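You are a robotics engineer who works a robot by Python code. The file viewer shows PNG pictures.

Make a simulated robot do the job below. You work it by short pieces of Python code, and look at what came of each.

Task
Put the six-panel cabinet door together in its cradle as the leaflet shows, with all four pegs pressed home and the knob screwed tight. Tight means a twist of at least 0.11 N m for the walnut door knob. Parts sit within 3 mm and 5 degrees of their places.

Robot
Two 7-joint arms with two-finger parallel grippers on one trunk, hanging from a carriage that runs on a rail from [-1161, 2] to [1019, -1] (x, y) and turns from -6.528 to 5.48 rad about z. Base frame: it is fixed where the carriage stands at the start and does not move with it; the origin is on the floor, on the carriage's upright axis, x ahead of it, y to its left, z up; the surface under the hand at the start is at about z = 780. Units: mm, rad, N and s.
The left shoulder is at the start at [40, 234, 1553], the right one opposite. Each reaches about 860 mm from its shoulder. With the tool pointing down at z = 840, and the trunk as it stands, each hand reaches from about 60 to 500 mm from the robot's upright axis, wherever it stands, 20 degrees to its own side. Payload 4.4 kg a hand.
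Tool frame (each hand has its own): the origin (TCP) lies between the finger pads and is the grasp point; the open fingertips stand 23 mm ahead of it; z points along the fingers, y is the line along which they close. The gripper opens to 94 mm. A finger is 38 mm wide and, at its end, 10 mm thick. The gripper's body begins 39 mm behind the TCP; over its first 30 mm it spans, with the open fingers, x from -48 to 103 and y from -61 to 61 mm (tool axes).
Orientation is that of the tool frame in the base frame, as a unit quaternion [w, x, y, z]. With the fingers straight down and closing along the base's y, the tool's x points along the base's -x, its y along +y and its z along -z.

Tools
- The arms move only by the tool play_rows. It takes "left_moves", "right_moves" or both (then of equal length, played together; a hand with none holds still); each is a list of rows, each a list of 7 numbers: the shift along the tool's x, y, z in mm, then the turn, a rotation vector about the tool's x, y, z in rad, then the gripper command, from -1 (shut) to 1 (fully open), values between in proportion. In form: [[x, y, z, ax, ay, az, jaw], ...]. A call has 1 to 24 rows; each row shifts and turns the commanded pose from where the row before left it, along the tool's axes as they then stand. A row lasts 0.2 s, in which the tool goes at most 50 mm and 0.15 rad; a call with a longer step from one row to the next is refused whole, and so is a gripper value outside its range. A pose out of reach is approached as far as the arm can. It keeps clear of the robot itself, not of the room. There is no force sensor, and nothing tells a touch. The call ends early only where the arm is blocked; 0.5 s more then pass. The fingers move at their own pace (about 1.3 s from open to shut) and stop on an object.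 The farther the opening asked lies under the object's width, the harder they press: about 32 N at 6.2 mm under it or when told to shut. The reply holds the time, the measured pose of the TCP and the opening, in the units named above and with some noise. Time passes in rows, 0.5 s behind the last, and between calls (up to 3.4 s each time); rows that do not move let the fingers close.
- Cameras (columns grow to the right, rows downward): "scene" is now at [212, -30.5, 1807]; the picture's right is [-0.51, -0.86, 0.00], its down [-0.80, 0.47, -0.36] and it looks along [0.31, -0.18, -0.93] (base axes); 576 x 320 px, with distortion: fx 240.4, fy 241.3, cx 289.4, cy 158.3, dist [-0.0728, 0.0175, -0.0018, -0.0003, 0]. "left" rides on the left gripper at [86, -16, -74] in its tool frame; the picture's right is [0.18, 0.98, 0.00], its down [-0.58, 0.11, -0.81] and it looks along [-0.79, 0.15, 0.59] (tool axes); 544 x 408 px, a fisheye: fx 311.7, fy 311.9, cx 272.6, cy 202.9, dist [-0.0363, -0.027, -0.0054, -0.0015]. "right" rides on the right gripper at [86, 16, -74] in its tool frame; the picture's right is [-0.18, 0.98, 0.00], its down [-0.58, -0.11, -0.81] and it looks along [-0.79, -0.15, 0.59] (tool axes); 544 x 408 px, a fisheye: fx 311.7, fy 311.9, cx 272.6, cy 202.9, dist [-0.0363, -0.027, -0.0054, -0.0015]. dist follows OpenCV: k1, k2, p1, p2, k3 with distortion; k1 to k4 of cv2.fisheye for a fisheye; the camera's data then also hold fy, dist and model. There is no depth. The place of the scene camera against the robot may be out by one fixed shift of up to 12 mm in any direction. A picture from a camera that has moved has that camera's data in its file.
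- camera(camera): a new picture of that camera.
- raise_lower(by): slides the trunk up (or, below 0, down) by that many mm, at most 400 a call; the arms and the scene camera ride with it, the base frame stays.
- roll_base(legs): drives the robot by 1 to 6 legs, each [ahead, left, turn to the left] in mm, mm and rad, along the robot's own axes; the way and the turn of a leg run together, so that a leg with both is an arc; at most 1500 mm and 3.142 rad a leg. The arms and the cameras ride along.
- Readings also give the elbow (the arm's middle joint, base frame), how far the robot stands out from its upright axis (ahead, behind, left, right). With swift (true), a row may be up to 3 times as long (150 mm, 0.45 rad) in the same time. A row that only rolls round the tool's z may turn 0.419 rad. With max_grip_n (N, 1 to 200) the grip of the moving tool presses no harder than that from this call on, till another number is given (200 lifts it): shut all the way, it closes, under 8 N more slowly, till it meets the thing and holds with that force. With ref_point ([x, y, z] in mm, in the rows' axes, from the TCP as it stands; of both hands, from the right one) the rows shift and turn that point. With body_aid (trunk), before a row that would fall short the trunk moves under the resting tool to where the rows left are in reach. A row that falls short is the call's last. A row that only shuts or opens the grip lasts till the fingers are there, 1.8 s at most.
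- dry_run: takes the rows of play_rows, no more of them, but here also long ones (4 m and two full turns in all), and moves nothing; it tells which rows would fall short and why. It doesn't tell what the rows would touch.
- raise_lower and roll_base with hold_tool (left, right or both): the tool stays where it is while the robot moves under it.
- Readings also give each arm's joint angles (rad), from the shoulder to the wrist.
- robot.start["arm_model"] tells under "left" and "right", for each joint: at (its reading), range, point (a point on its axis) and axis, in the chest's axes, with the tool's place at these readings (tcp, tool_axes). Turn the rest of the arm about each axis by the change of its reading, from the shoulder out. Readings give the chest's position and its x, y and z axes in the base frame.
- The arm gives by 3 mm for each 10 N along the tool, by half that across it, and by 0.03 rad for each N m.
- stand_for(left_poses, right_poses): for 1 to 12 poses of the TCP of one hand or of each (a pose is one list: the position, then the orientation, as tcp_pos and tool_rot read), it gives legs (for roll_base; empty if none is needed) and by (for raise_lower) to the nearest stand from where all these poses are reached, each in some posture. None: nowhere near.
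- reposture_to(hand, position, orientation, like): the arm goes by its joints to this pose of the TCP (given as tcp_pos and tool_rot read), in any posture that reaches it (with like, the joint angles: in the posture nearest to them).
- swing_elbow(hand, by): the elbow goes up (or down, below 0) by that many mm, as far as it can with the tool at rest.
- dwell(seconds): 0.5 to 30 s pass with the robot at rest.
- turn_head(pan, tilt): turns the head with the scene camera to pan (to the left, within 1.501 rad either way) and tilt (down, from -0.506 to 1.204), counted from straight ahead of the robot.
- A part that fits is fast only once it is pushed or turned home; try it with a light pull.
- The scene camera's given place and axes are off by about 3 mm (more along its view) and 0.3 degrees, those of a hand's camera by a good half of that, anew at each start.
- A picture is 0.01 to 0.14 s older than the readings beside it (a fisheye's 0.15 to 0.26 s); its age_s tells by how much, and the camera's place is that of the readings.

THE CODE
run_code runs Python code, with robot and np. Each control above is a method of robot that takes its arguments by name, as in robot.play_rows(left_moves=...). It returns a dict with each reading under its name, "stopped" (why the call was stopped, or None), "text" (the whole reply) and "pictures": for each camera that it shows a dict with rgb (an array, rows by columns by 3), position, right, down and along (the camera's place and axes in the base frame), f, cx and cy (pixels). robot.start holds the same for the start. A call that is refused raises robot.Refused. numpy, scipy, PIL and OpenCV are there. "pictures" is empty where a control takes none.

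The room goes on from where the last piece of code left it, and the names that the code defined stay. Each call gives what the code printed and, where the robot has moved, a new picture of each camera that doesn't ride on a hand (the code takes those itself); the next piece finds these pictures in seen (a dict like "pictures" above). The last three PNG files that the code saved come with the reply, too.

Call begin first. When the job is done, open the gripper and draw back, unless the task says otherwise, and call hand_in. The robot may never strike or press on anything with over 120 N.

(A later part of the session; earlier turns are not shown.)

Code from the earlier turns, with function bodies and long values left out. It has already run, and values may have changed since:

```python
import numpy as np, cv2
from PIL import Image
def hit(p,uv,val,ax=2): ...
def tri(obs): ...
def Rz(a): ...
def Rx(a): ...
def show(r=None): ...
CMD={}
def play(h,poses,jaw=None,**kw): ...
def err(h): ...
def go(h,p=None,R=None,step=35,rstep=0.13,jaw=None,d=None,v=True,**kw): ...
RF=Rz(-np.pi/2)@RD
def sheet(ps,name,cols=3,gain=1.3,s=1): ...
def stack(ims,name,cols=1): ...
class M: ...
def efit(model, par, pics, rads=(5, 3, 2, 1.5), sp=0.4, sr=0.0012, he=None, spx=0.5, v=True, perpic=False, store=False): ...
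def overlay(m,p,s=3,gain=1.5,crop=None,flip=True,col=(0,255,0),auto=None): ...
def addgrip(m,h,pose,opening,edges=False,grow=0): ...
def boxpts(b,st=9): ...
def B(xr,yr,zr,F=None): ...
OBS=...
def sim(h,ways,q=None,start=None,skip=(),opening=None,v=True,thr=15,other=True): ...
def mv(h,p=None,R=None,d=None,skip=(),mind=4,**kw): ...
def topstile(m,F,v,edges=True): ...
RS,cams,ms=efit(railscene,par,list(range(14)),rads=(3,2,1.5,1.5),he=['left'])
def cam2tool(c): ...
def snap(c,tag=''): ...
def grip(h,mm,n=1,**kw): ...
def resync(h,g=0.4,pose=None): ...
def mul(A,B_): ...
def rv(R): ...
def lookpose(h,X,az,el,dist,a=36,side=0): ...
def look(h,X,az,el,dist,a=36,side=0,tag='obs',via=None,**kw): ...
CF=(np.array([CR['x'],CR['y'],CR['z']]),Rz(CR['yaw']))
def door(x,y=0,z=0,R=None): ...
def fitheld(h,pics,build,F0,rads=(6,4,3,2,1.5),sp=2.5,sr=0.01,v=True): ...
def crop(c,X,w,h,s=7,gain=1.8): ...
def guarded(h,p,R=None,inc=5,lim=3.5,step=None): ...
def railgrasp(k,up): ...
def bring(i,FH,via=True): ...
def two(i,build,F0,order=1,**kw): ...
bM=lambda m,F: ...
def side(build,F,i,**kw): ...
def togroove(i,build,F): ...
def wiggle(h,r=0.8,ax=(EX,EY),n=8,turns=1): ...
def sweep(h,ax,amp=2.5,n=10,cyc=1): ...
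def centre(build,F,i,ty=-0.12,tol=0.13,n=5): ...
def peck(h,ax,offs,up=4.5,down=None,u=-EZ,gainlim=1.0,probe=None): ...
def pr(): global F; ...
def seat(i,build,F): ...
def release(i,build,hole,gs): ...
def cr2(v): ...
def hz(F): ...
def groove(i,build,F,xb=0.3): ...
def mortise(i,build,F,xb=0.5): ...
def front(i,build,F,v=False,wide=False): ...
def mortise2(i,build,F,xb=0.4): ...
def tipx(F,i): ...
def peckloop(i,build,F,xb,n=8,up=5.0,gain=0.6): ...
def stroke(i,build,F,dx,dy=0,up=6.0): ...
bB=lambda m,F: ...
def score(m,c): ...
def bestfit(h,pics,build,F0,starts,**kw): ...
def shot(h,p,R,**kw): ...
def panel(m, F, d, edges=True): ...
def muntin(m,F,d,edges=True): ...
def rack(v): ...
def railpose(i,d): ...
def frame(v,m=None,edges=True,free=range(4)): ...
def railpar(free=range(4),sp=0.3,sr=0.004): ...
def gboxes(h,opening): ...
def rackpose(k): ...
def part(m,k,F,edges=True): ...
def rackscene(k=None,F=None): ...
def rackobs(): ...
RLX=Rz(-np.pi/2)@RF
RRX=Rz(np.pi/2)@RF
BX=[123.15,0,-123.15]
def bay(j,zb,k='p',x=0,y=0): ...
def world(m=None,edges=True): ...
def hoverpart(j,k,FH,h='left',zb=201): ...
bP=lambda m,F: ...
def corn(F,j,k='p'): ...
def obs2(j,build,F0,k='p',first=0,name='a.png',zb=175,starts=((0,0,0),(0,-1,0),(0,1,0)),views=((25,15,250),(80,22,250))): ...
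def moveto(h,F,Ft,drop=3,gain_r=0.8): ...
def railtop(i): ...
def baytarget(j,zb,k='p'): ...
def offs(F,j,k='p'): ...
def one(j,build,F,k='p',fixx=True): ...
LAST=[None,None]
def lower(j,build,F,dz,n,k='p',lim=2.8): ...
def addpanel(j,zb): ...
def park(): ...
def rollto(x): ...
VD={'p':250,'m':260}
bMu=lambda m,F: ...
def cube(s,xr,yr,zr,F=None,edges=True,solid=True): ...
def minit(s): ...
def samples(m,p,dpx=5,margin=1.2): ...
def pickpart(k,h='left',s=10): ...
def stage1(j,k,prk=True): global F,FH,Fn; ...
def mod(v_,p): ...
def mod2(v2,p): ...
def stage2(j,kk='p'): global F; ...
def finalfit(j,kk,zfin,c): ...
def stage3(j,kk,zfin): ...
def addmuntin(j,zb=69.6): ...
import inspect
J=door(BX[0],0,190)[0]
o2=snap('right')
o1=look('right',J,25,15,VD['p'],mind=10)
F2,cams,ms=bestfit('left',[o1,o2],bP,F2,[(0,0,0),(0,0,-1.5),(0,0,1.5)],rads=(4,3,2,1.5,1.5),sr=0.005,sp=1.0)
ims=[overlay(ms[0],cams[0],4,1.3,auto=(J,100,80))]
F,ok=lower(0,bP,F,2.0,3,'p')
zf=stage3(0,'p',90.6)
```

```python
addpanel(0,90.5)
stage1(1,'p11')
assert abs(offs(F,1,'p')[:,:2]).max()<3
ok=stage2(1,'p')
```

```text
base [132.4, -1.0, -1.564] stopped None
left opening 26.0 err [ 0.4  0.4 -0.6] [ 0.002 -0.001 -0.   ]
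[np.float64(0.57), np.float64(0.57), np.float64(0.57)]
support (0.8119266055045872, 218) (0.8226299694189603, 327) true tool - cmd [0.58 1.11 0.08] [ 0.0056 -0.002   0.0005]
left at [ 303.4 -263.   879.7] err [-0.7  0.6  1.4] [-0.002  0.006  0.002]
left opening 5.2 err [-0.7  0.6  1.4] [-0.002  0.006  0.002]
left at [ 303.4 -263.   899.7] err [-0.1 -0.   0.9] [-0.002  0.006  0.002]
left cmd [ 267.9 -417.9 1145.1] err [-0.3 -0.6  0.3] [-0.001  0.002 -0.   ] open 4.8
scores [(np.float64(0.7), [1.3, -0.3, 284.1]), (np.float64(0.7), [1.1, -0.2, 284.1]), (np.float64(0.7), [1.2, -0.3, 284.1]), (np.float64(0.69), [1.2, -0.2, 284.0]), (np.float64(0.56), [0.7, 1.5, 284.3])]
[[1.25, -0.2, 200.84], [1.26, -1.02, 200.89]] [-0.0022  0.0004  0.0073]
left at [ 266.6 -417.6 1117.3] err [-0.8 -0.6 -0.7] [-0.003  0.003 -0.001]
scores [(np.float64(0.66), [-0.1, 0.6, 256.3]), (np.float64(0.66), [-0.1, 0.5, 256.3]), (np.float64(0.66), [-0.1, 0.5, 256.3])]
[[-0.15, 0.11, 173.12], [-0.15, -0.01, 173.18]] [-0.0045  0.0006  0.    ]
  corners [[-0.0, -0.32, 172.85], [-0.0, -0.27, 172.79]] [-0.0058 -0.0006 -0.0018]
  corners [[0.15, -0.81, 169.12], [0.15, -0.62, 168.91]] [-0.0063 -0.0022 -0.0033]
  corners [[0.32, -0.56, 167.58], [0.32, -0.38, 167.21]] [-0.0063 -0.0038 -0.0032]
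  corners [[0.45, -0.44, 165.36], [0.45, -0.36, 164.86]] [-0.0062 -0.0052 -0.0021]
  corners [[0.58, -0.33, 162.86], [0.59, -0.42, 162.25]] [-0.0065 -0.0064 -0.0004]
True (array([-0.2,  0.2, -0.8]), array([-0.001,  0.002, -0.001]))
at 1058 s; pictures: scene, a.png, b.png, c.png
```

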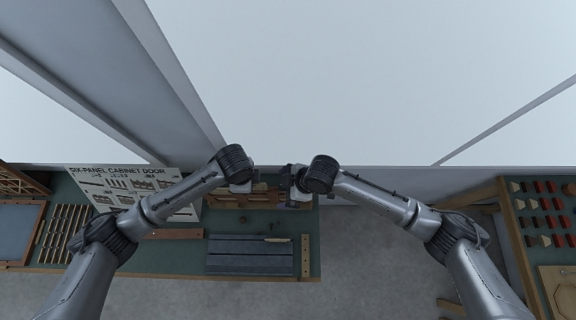

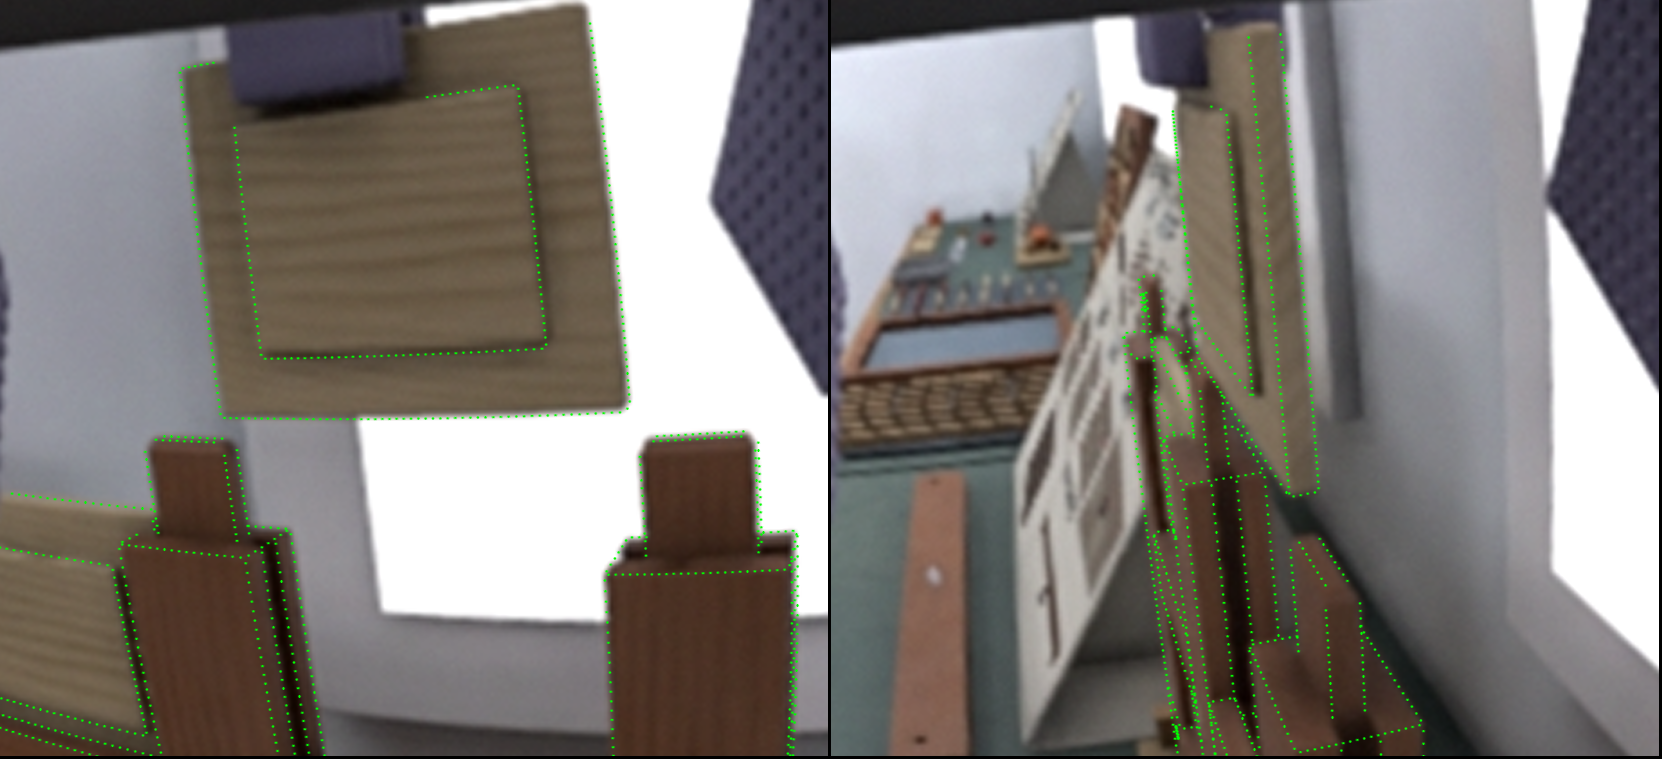

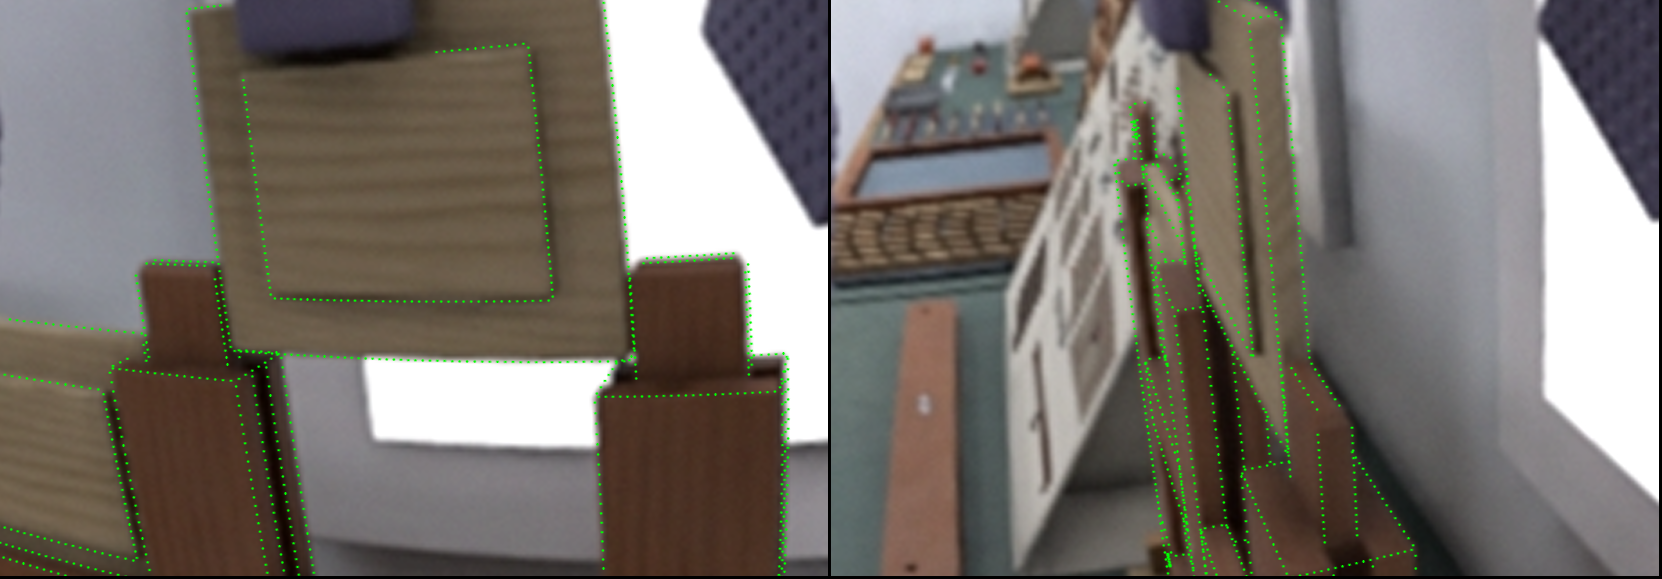

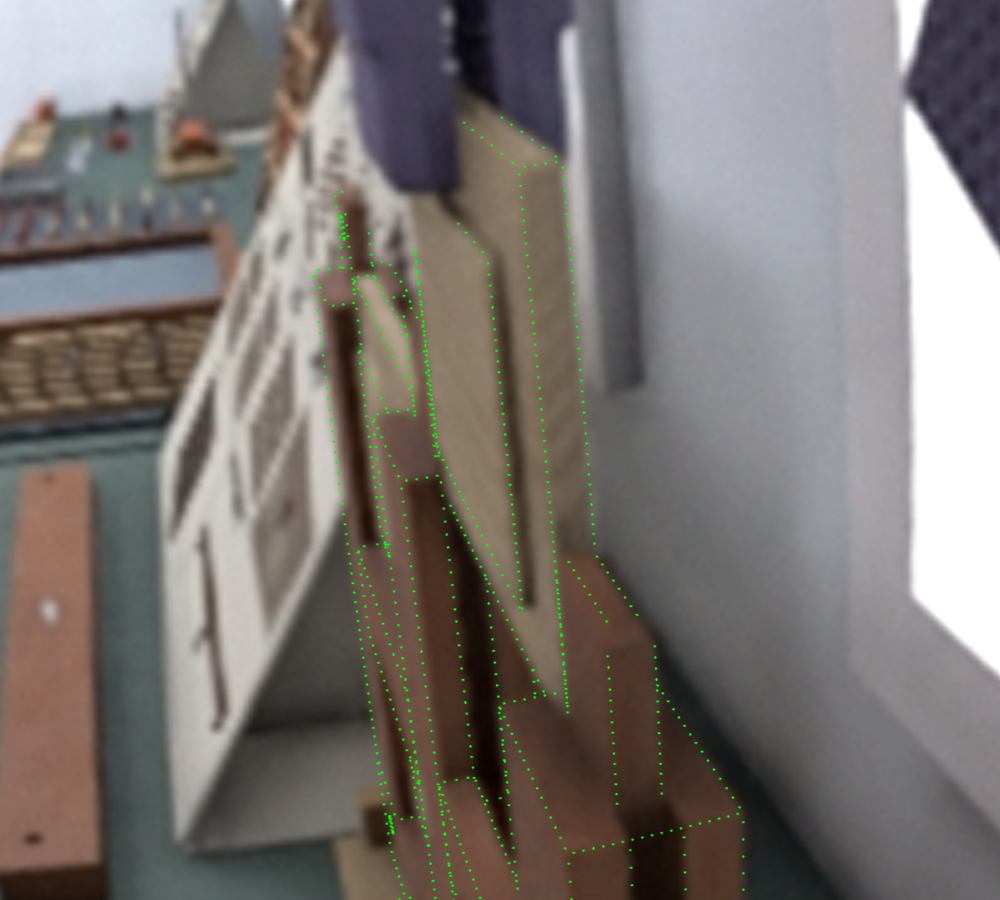

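```python
zf=stage3(1,'p',90.8); print(zf)
import shutil; shutil.copy('a.png','d.png')
assert 89<zf<92
addpanel(1,90.5)
stage1(2,'p12')
```

```text
TCP target z 1033.0028485049204
left at [ 266.6 -417.6 1089.8] err [-0.5  0.7 -0.6] [-0.001  0.002 -0.001]
left at [ 266.6 -417.6 1044. ] err [-0.2  1.3 -0. ] [-0.001  0.    -0.003]
lag [ 0.5 -2.8  3. ] at step 6 of 6; backed off
left opening 14.0 err [ 0.4 -0.  -1. ] [-0.003  0.007  0.001]
left at [ 266.6 -417.6 1067. ] err [ 0.1 -0.  -1. ] [-0.003  0.007  0.001]
final 0.61 [[-0.44, -0.16, 90.92], [-0.44, -0.25, 90.88]]
90.90018127426193
base [13.1, 2.0, -1.57] stopped None
left opening 26.1 err [ 0.7 -0.2  0.9] [-0.001  0.    -0.001]
[np.float64(0.35), np.float64(0.35), np.float64(0.59)]
support (0.8101851851851852, 216) (0.8101851851851852, 216) true tool - cmd [ 0.36  0.05 -0.08] [-0.0016  0.0024 -0.0002]
left at [ 191.1 -262.7  879.7] err [-1.3  1.1  0.4] [-0.002 -0.008 -0.002]
left opening 4.9 err [-1.1  1.1  0.4] [-0.002 -0.008 -0.002]
left at [ 191.1 -262.7  899.7] err [0.5 1.2 0.7] [-0.002 -0.006 -0.   ]
left cmd [ 144.7 -417.8 1145.1] err [0.5 0.4 0.4] [-0.    -0.005  0.   ] open 4.9
scores [(np.float64(0.69), [-122.5, 0.5, 284.9]), (np.float64(0.69), [-122.5, 0.5, 284.9]), (np.float64(0.69), [-122.6, 0.6, 284.9]), (np.float64(0.69), [-122.5, 0.5, 284.8]), (np.float64(0.69), [-122.6, 0.5, 284.9])]
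[[0.8, 0.18, 201.68], [0.8, -0.31, 201.68]] [-0.003  -0.      0.0062]
at 1101 s; pictures: scene, d.png, pick.png, a.png
```

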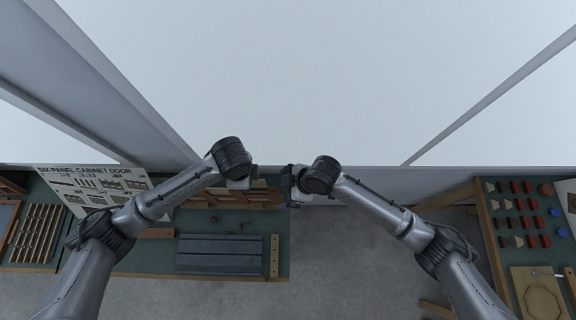

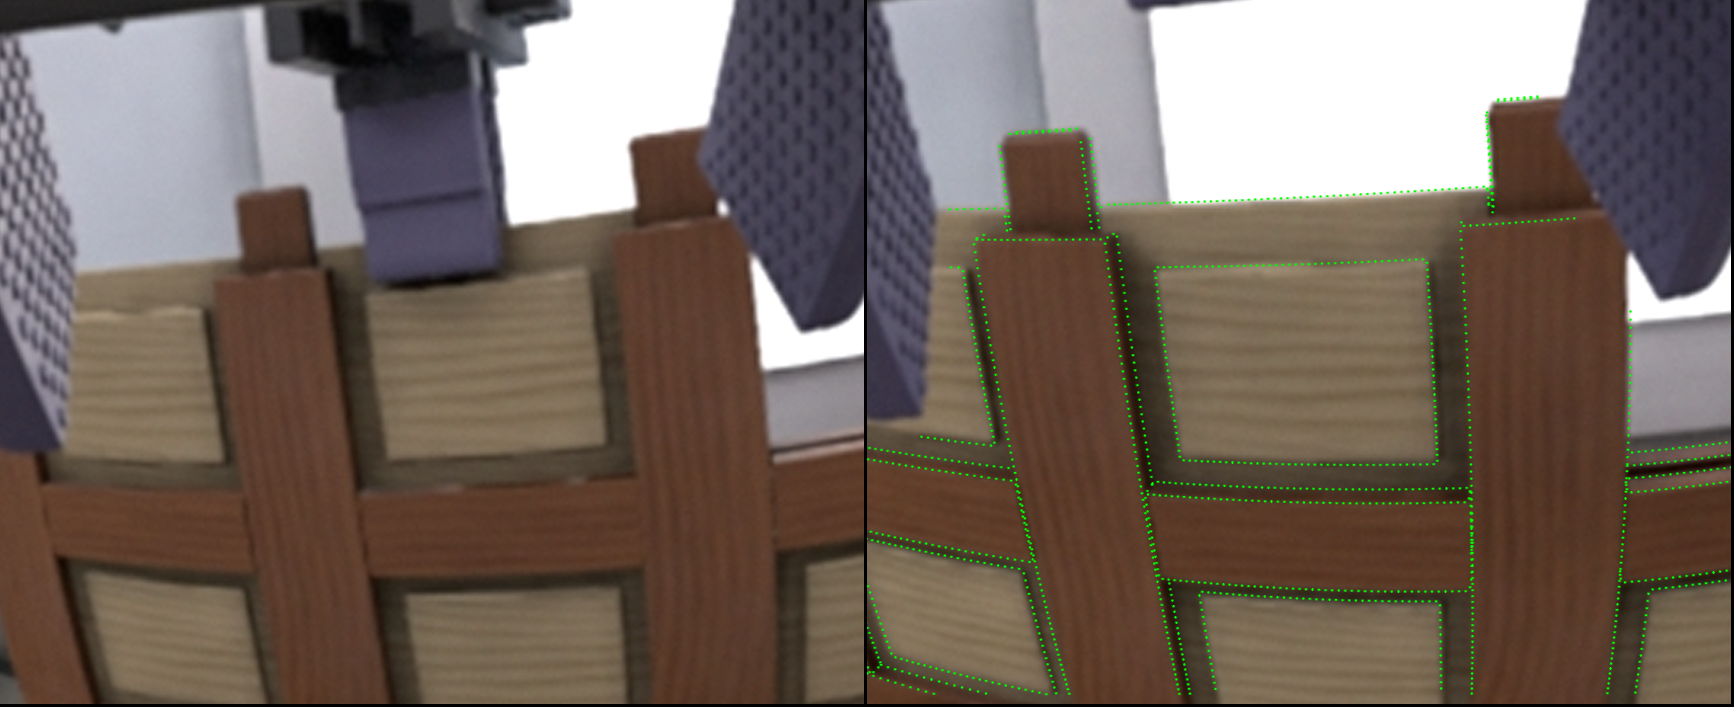

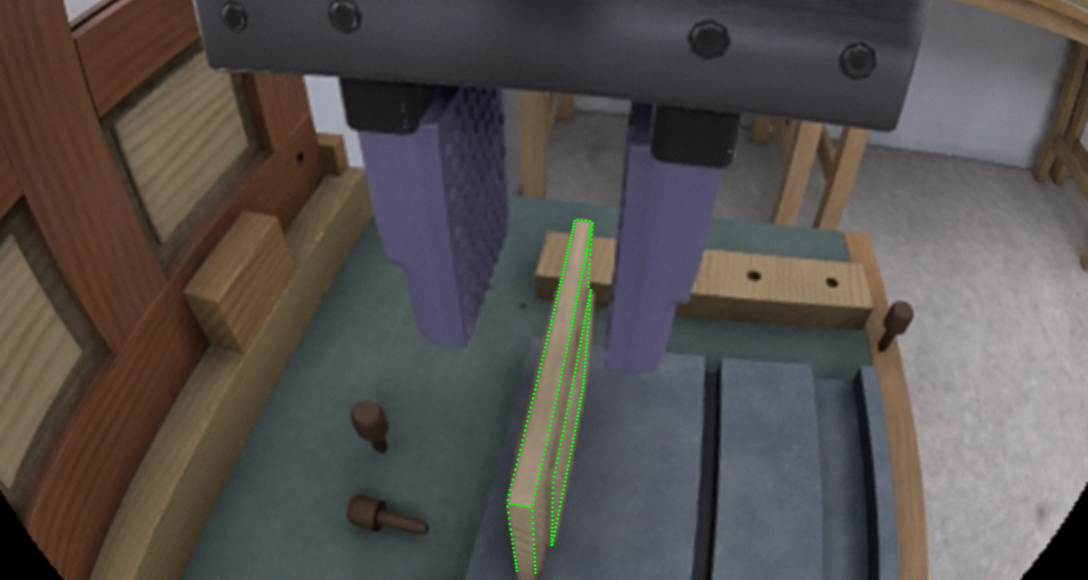

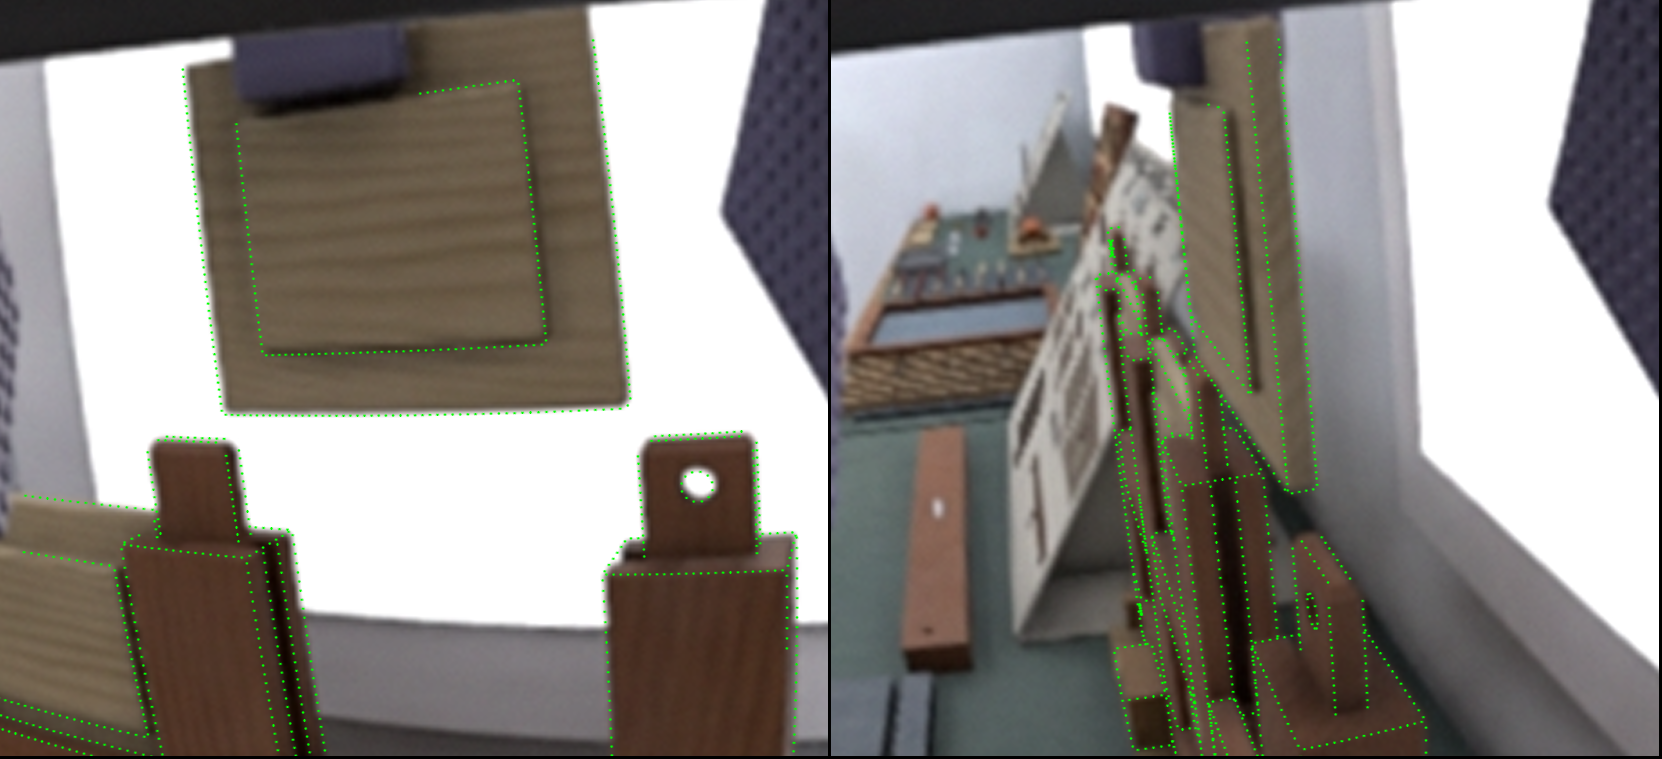

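```python
assert abs(offs(F,2,'p')[:,:2]).max()<3
ok=stage2(2,'p')
if ok:
    zf=stage3(2,'p',91.0); print(zf)
```

```text
left at [ 143.9 -418.  1116.4] err [-0.5  0.4 -0.9] [-0.003 -0.005  0.004]
scores [(np.float64(0.68), [-123.7, 0.3, 255.5]), (np.float64(0.68), [-123.7, 0.3, 255.5]), (np.float64(0.68), [-123.7, 0.4, 255.5])]
[[-0.35, -0.05, 172.31], [-0.35, -0.33, 172.27]] [-0.0016 -0.0004  0.0041]
  corners [[-0.19, -0.16, 171.82], [-0.19, -0.62, 171.65]] [-0.003  -0.0018  0.0058]
  corners [[-0.06, -0.02, 169.4], [-0.06, -0.63, 169.13]] [-0.0049 -0.0028  0.0075]
  corners [[-0.05, 0.37, 167.53], [-0.05, -0.2, 167.25]] [-0.0036 -0.003   0.007 ]
  corners [[0.13, 0.32, 163.44], [0.13, -0.27, 163.0]] [-0.0047 -0.0046  0.0073]
  corners [[0.3, 0.2, 161.83], [0.3, -0.35, 161.24]] [-0.006  -0.0061  0.0068]
True (array([-0.1,  1.8, -0.1]), array([-0.003, -0.005,  0.004]))
TCP target z 1033.4051812274613
left at [ 143.9 -418.  1088.9] err [ 1.1  1.5 -1.7] [-0.003 -0.005  0.004]
left at [ 143.9 -418.  1044.4] err [-0.   0.8  0.2] [-0.003 -0.003  0.004]
lag [ 0.2 -1.5  2.8] at step 6 of 6; backed off
left opening 14.2 err [0.8 1.4 0.1] [-0.001 -0.003 -0.006]
left at [ 143.9 -418.  1067.2] err [0.3 0.2 0.3] [-0.005 -0.003 -0.006]
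final 0.65 [[1.31, -0.26, 90.93], [1.31, -0.14, 90.7]]
90.81343663566663
at 1131 s; pictures: scene, b.png, c.png, a.png
```

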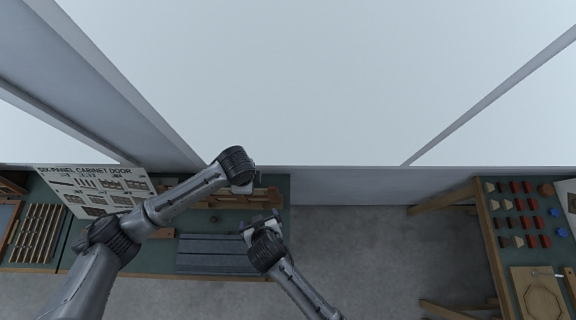

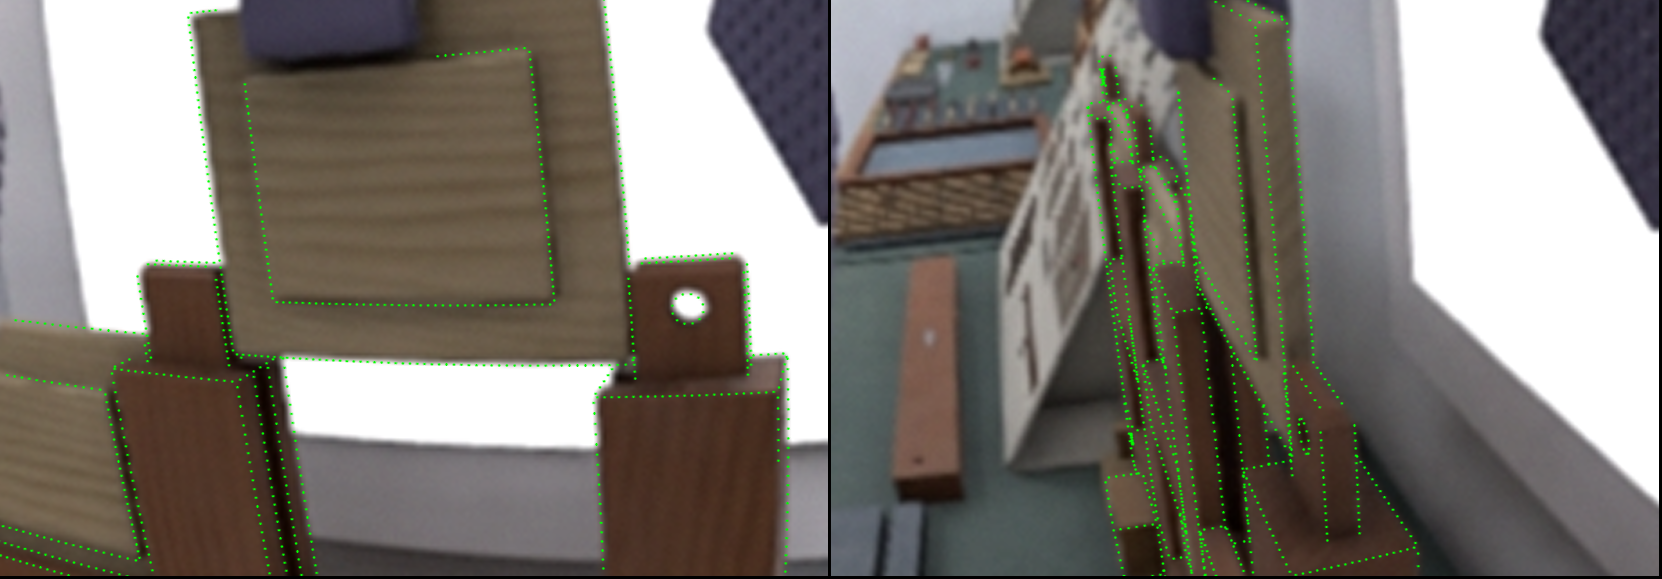

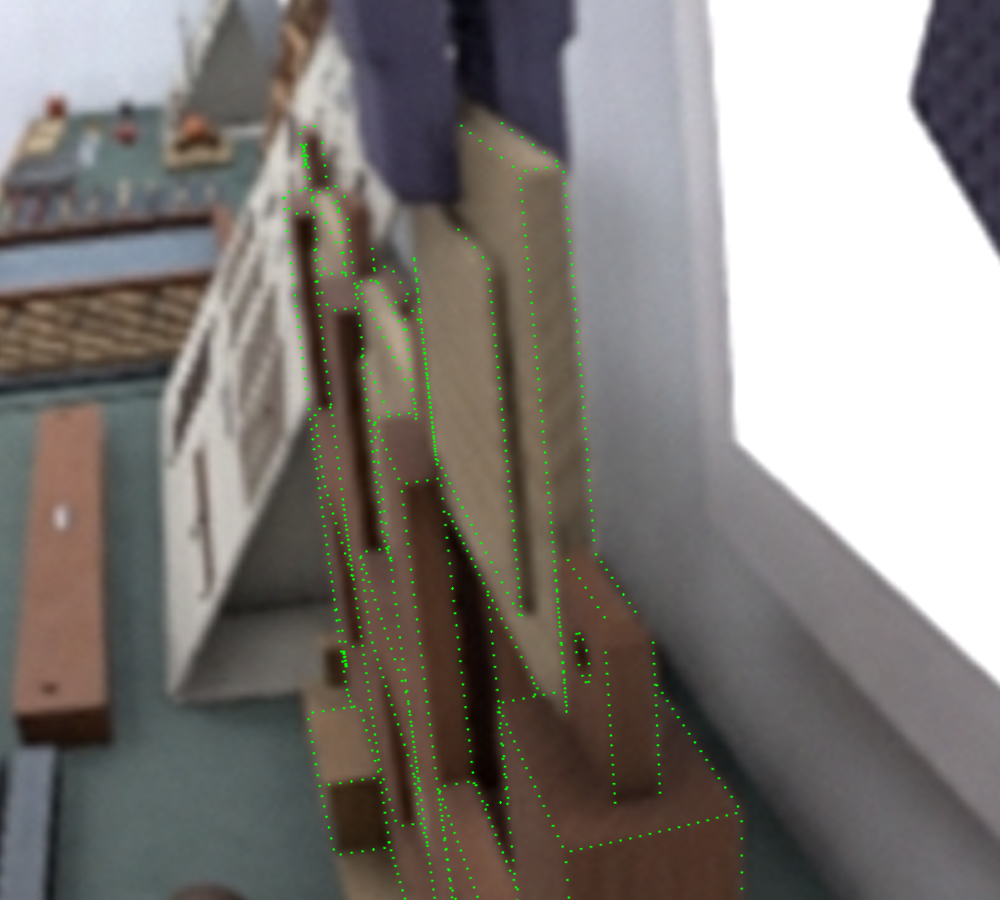

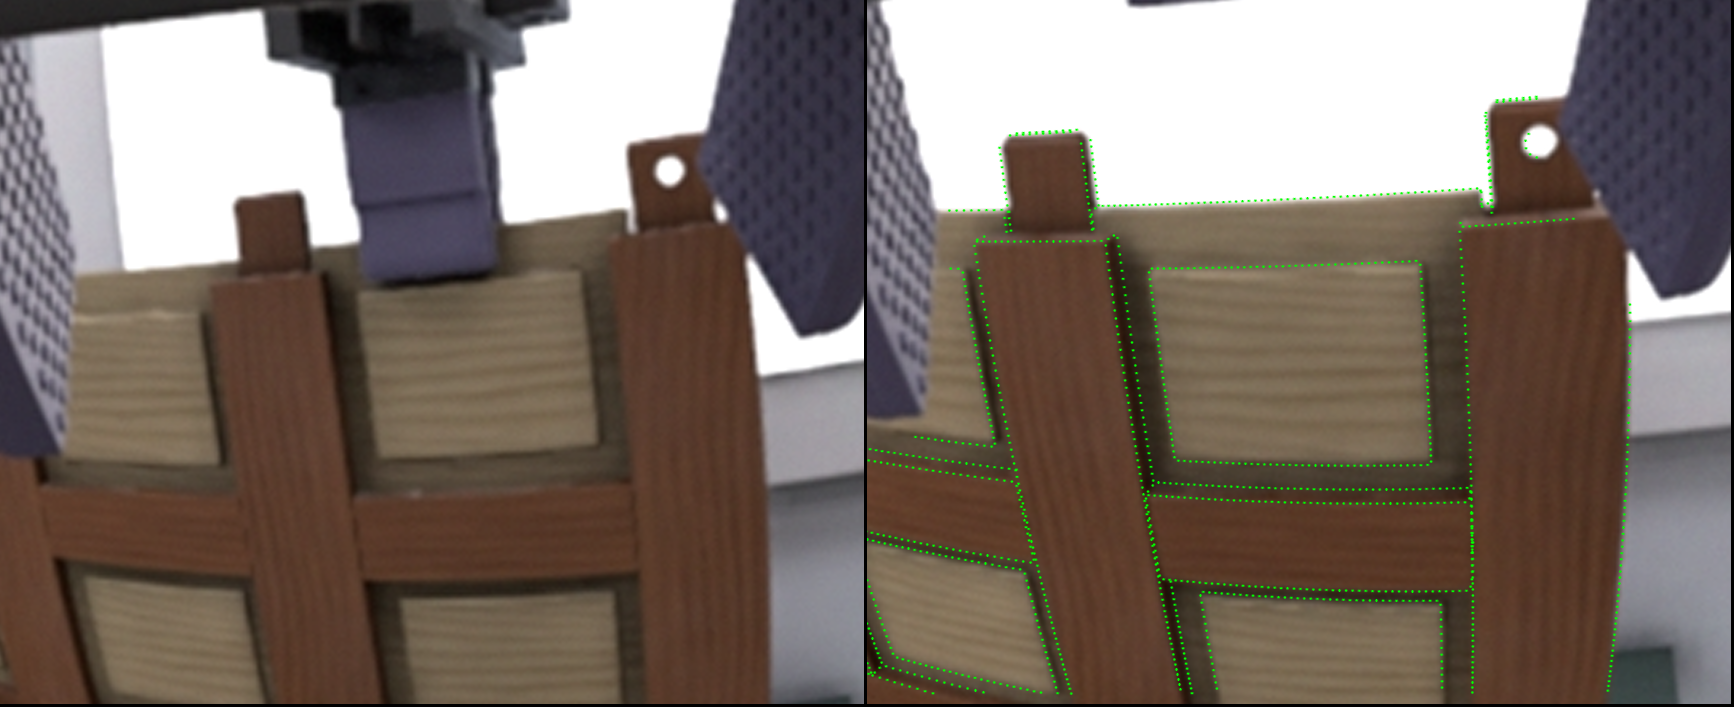

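```python
addpanel(2,90.5)
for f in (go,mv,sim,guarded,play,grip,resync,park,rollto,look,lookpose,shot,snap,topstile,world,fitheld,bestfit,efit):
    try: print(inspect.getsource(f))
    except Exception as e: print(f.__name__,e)
```

```text
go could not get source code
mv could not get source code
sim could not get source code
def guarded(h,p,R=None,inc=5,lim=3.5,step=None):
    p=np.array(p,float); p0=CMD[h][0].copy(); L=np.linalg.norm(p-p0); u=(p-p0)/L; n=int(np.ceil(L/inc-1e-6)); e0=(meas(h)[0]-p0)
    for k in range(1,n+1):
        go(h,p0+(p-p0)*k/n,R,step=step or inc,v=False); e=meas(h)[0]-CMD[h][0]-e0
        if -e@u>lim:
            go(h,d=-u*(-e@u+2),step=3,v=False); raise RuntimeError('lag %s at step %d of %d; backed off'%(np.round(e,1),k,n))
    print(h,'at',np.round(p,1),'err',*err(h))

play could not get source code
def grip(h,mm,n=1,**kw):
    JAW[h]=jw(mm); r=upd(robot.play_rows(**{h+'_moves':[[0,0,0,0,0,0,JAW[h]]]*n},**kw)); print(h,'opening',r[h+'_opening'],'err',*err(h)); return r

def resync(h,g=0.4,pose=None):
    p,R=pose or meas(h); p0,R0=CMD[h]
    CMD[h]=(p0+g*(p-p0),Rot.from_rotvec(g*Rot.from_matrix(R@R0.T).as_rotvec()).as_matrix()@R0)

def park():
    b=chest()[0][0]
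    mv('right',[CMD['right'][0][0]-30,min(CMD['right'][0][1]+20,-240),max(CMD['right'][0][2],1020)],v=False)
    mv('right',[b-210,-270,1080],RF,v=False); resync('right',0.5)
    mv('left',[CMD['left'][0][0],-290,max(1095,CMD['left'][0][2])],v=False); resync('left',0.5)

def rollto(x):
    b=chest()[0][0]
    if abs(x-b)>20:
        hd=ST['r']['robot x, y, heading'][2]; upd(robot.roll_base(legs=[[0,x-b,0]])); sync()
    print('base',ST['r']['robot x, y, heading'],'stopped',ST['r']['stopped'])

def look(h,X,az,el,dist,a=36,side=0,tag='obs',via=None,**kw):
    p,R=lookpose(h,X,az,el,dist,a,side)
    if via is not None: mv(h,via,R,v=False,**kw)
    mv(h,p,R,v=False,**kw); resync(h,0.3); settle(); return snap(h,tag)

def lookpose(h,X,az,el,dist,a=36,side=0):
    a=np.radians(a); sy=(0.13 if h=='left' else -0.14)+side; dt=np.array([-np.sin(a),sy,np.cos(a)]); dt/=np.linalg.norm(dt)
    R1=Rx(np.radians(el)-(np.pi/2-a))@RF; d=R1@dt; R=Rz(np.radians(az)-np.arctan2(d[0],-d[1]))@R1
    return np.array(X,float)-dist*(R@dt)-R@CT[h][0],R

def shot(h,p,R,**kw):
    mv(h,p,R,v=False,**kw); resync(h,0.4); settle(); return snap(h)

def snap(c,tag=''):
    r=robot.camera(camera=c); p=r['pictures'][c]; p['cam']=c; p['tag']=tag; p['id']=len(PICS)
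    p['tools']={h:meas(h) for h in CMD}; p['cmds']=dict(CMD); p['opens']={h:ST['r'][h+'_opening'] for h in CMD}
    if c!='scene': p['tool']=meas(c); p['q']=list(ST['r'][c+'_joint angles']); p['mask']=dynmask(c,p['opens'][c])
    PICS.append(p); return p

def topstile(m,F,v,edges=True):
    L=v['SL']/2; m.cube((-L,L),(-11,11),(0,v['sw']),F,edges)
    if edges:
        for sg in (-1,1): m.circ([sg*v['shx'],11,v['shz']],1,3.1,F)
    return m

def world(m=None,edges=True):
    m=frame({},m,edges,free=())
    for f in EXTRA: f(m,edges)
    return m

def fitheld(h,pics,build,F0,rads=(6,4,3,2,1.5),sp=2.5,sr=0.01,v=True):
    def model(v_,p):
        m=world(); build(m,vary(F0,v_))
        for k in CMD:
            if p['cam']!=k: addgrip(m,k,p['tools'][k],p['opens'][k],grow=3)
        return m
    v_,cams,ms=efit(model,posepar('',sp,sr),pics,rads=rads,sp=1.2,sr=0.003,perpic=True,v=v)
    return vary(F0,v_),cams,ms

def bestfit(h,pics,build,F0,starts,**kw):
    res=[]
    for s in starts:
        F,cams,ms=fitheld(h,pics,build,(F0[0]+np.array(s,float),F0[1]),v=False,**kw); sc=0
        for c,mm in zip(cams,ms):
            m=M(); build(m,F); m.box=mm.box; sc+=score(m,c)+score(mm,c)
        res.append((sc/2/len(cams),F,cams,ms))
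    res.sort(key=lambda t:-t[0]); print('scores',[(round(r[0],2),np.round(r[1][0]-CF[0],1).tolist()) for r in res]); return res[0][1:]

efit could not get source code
at 1131 s; pictures: none, as the robot has not moved
```

```python
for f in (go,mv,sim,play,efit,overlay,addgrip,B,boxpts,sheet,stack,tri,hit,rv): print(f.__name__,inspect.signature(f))
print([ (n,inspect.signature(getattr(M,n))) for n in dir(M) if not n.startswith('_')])
print(np.round(RRX,2).tolist(),np.round(RLX,2).tolist(),np.round(RF,2).tolist())
print({k:(np.round(v[0][0]) if isinstance(v[0],tuple) else None) for k,v in list(OBS.items())[:0]}, OBS['stile'], OBS['rails'])
park(); rollto(760); show()
```

```text
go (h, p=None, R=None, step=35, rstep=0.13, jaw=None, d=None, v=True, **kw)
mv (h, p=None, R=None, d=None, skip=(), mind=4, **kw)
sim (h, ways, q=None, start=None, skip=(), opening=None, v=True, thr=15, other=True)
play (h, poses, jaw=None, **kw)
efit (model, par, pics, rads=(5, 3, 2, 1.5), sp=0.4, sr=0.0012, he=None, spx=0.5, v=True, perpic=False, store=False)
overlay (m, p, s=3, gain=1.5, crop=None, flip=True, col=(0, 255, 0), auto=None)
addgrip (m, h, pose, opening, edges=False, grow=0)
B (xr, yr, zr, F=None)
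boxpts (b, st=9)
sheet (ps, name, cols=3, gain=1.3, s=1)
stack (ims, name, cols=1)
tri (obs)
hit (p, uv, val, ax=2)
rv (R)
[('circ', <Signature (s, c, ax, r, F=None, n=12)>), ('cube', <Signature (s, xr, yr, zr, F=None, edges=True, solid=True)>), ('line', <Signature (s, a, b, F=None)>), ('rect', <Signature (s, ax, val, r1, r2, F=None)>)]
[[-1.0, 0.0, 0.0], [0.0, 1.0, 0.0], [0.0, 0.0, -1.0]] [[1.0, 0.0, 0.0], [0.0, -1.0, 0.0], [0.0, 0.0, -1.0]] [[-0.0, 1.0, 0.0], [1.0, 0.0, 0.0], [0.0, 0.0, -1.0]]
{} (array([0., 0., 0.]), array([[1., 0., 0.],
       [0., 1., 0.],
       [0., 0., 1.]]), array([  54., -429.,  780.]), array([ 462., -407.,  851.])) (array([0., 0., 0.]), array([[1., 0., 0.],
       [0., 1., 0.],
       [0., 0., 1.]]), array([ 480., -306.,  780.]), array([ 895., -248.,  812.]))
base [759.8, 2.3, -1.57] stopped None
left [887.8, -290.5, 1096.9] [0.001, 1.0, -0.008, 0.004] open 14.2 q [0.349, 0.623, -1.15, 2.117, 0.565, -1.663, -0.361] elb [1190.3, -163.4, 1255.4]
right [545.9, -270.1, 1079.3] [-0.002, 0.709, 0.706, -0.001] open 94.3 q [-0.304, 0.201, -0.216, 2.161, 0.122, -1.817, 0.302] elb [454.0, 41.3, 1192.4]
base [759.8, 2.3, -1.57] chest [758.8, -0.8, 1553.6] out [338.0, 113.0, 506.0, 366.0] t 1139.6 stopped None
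at 1140 s; pictures: scene
```

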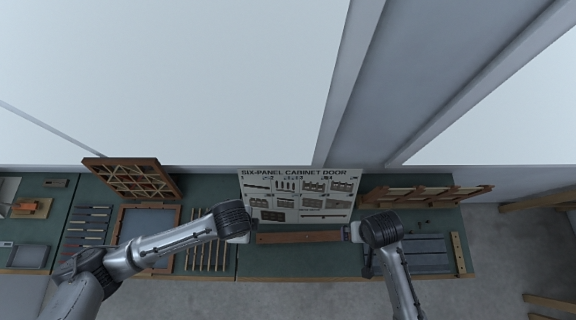

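```python
FS0=(np.array([RS['Sx'],RS['Sy'],RS['z']]),Rz(RS['Sa'])@Rx(np.pi/2))
OBS['rails']=B((-204,204),(-11,22),(0,40),FS0)
a=look('right',[700,-385,870],0,25,230,mind=12)
b=look('right',[688,-272,800],0,40,190,mind=12)
sheet([a,b],'a.png',2,1.3,1.8)
Image.fromarray(crop(b,[688,-272,800],60,45,9,1.3)).save('b.png')
```

```text
at 1144 s; pictures: scene, a.png, b.png
```

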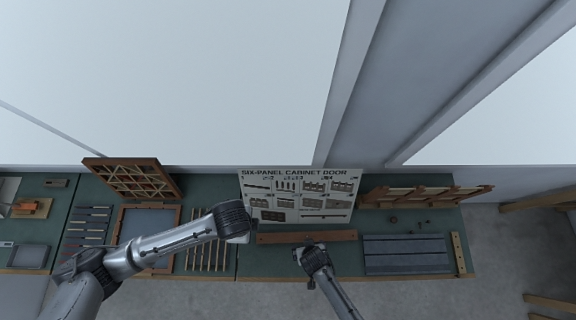

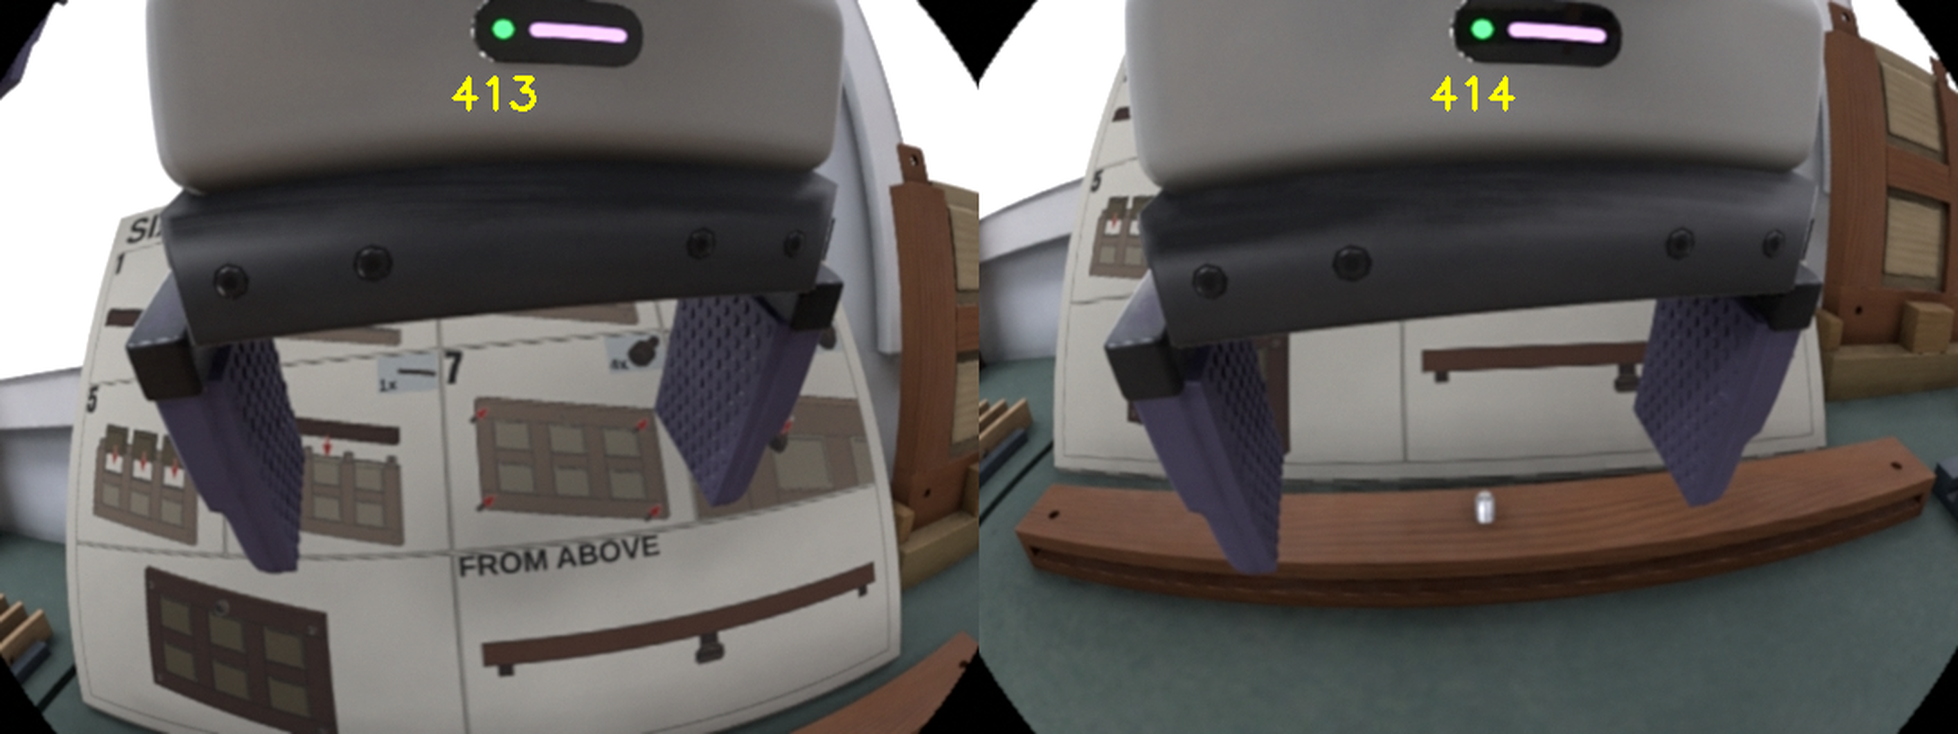

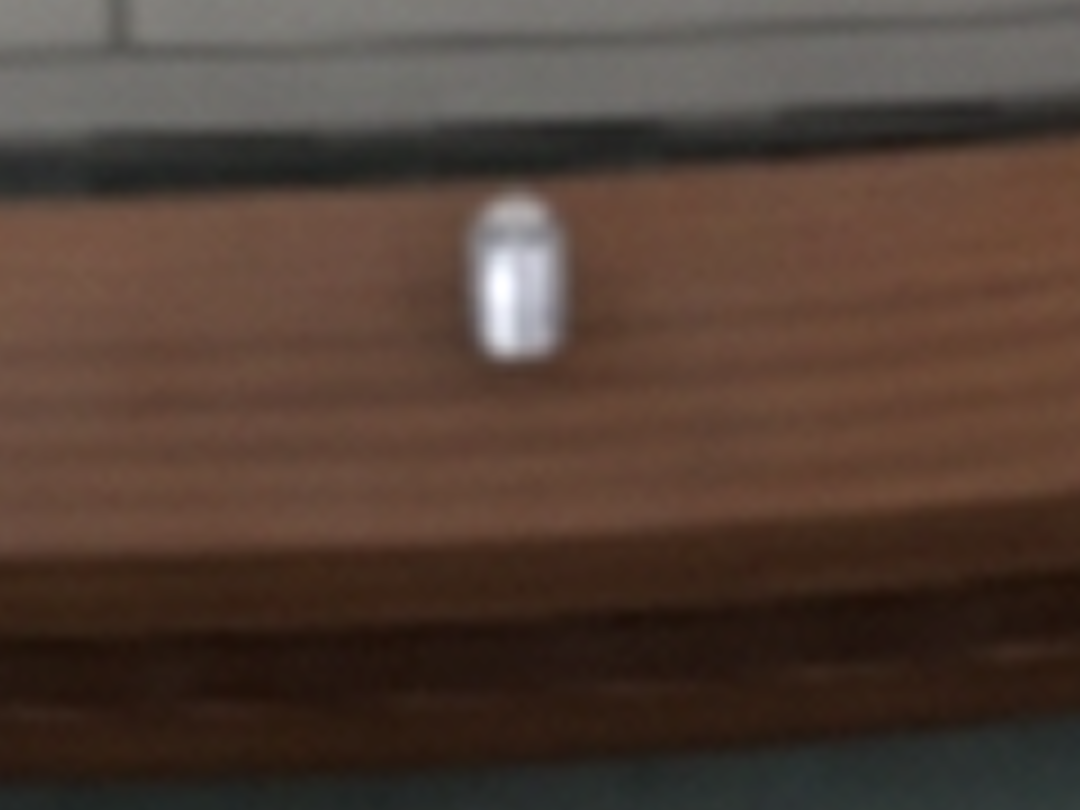

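```python
def bS(m,F,v=None,edges=True):
    L=203.6; m.cube((-L,L),(-11,11),(0,40),F,edges)
    if edges:
        for sg in (-1,1):
            m.circ([sg*184.7,11,16],1,3.2,F); m.line([-197,sg*3.38,0],[197,sg*3.38,0],F); m.line([sg*197,-3.38,0],[sg*197,3.38,0],F)
    return m
XO=-62
Rg=Rz(RS['Sa'])@RRX
g=mul(FS0,(np.array([XO,0,20.]),np.eye(3)))[0]; g[2]=780+3.5+23
print(g)
mv('right',[g[0],g[1]+10,900],Rg,v=False); resync('right',0.5); grip('right',62)
c=shot('right',g+[0,0,45],Rg)
def model(v): return bS(M(),(FS0[0]+[v['x'],v['y'],0],Rz(v['a'])@FS0[1]))
v,cams,ms=efit(model,dict(x=(0,1),y=(0,1),a=(0,0.005)),[b,c],rads=(5,3,2,1.5,1.5),sp=1.0,sr=0.002)
stack([overlay(m,cc,1.8,1.3) for m,cc in zip(ms,cams)],'a.png',2)
print(v, np.round(cam2tool(cams[1])[0]-CMD['right'][0],2))
RH=Rx(-np.pi/2)@RRX
print(np.round(RH,1))
for P in ([670,-300,1000],[690,-330,1000],[690,-330,1050],[700,-360,1000]):
    print(P); sim('right',[(g+[0,0,170],Rg),(np.array(P,float),RH)],skip=('rails',))
for P in ([732,-315,1030],[752,-345,1030],[752,-345,1080],[762,-375,1030]):
    print(P); sim('left',[(np.array(P,float)+[0,0,60],RLX),(np.array(P,float),RLX)],other=False)
```

```text
[ 626.45521437 -280.42579134  806.5       ]
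right opening 61.8 err [0.7 0.5 1.3] [-0.002 -0.001 -0.   ]
x=0.22(0.79)  y=0.14(0.59)  a=-0.0012(0.0017)
   pic (414, 504, 0.28) dp [-0.2  -0.5   1.17] [-1.6 -0.1 -0.6]
   pic (415, 145, 0.11) dp [-0.01  0.36  1.36] [ 0.  -0.5  0.9]
{'x': np.float64(0.21603275550044435), 'y': np.float64(0.14299067914749036), 'a': np.float64(-0.0012264975065807355)} [0.43 1.04 0.62]
[[-1.  0.  0.]
 [ 0.  0. -1.]
 [ 0. -1. -0.]]
[670, -300, 1000]
  -> [ 626. -280.  976.] q [ 0.07  0.47 -0.93  1.78  0.33 -1.44 -0.68] e 0.0 {}
  -> [ 670. -300. 1000.] q [-0.12  0.31 -1.08  1.38 -1.79 -1.15  0.58] e 0.0001 {}
[690, -330, 1000]
  -> [ 626. -280.  976.] q [ 0.07  0.47 -0.93  1.78  0.33 -1.44 -0.68] e 0.0 {}
  -> [ 690. -330. 1000.] q [-0.05  0.26 -1.09  1.32 -1.75 -1.13  0.56] e 0.0001 {}
[690, -330, 1050]
  -> [ 626. -280.  976.] q [ 0.07  0.47 -0.93  1.78  0.33 -1.44 -0.68] e 0.0 {}
  -> [ 690. -330. 1050.] q [-0.08  0.33 -1.09  1.55 -1.66 -1.11  0.39] e 0.0 {}
[700, -360, 1000]
  -> [ 626. -280.  976.] q [ 0.07  0.47 -0.93  1.78  0.33 -1.44 -0.68] e 0.0 {}
  -> [ 700. -360. 1000.] q [ 0.    0.22 -1.09  1.27 -1.72 -1.11  0.56] e 0.0001 {}
[732, -315, 1030]
  -> [ 732. -315. 1090.] q [ 0.44  0.2  -1.23  1.81  0.49 -1.75 -0.29] e 0.0 {}
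  -> [ 732. -315. 1030.] q [ 0.4   0.19 -1.26  1.64  0.44 -1.59 -0.33] e 0.0 {}
[752, -345, 1030]
  -> [ 752. -345. 1090.] q [ 0.48  0.24 -1.19  1.78  0.54 -1.72 -0.34] e 0.0 {}
  -> [ 752. -345. 1030.] q [ 0.44  0.22 -1.22  1.61  0.49 -1.56 -0.39] e 0.0 {}
[752, -345, 1080]
  -> [ 752. -345. 1140.] q [ 0.53  0.24 -1.17  1.89  0.6  -1.84 -0.28] e 0.0 {}
  -> [ 752. -345. 1080.] q [ 0.46  0.24 -1.19  1.75  0.52 -1.7  -0.35] e 0.0 {}
[762, -375, 1030]
  -> [ 762. -375. 1090.] q [ 0.52  0.25 -1.16  1.72  0.57 -1.69 -0.39] e 0.0 {}
  -> [ 762. -375. 1030.] q [ 0.48  0.23 -1.2   1.55  0.53 -1.54 -0.44] e 0.0 {}
at 1150 s; pictures: scene, a.png
```

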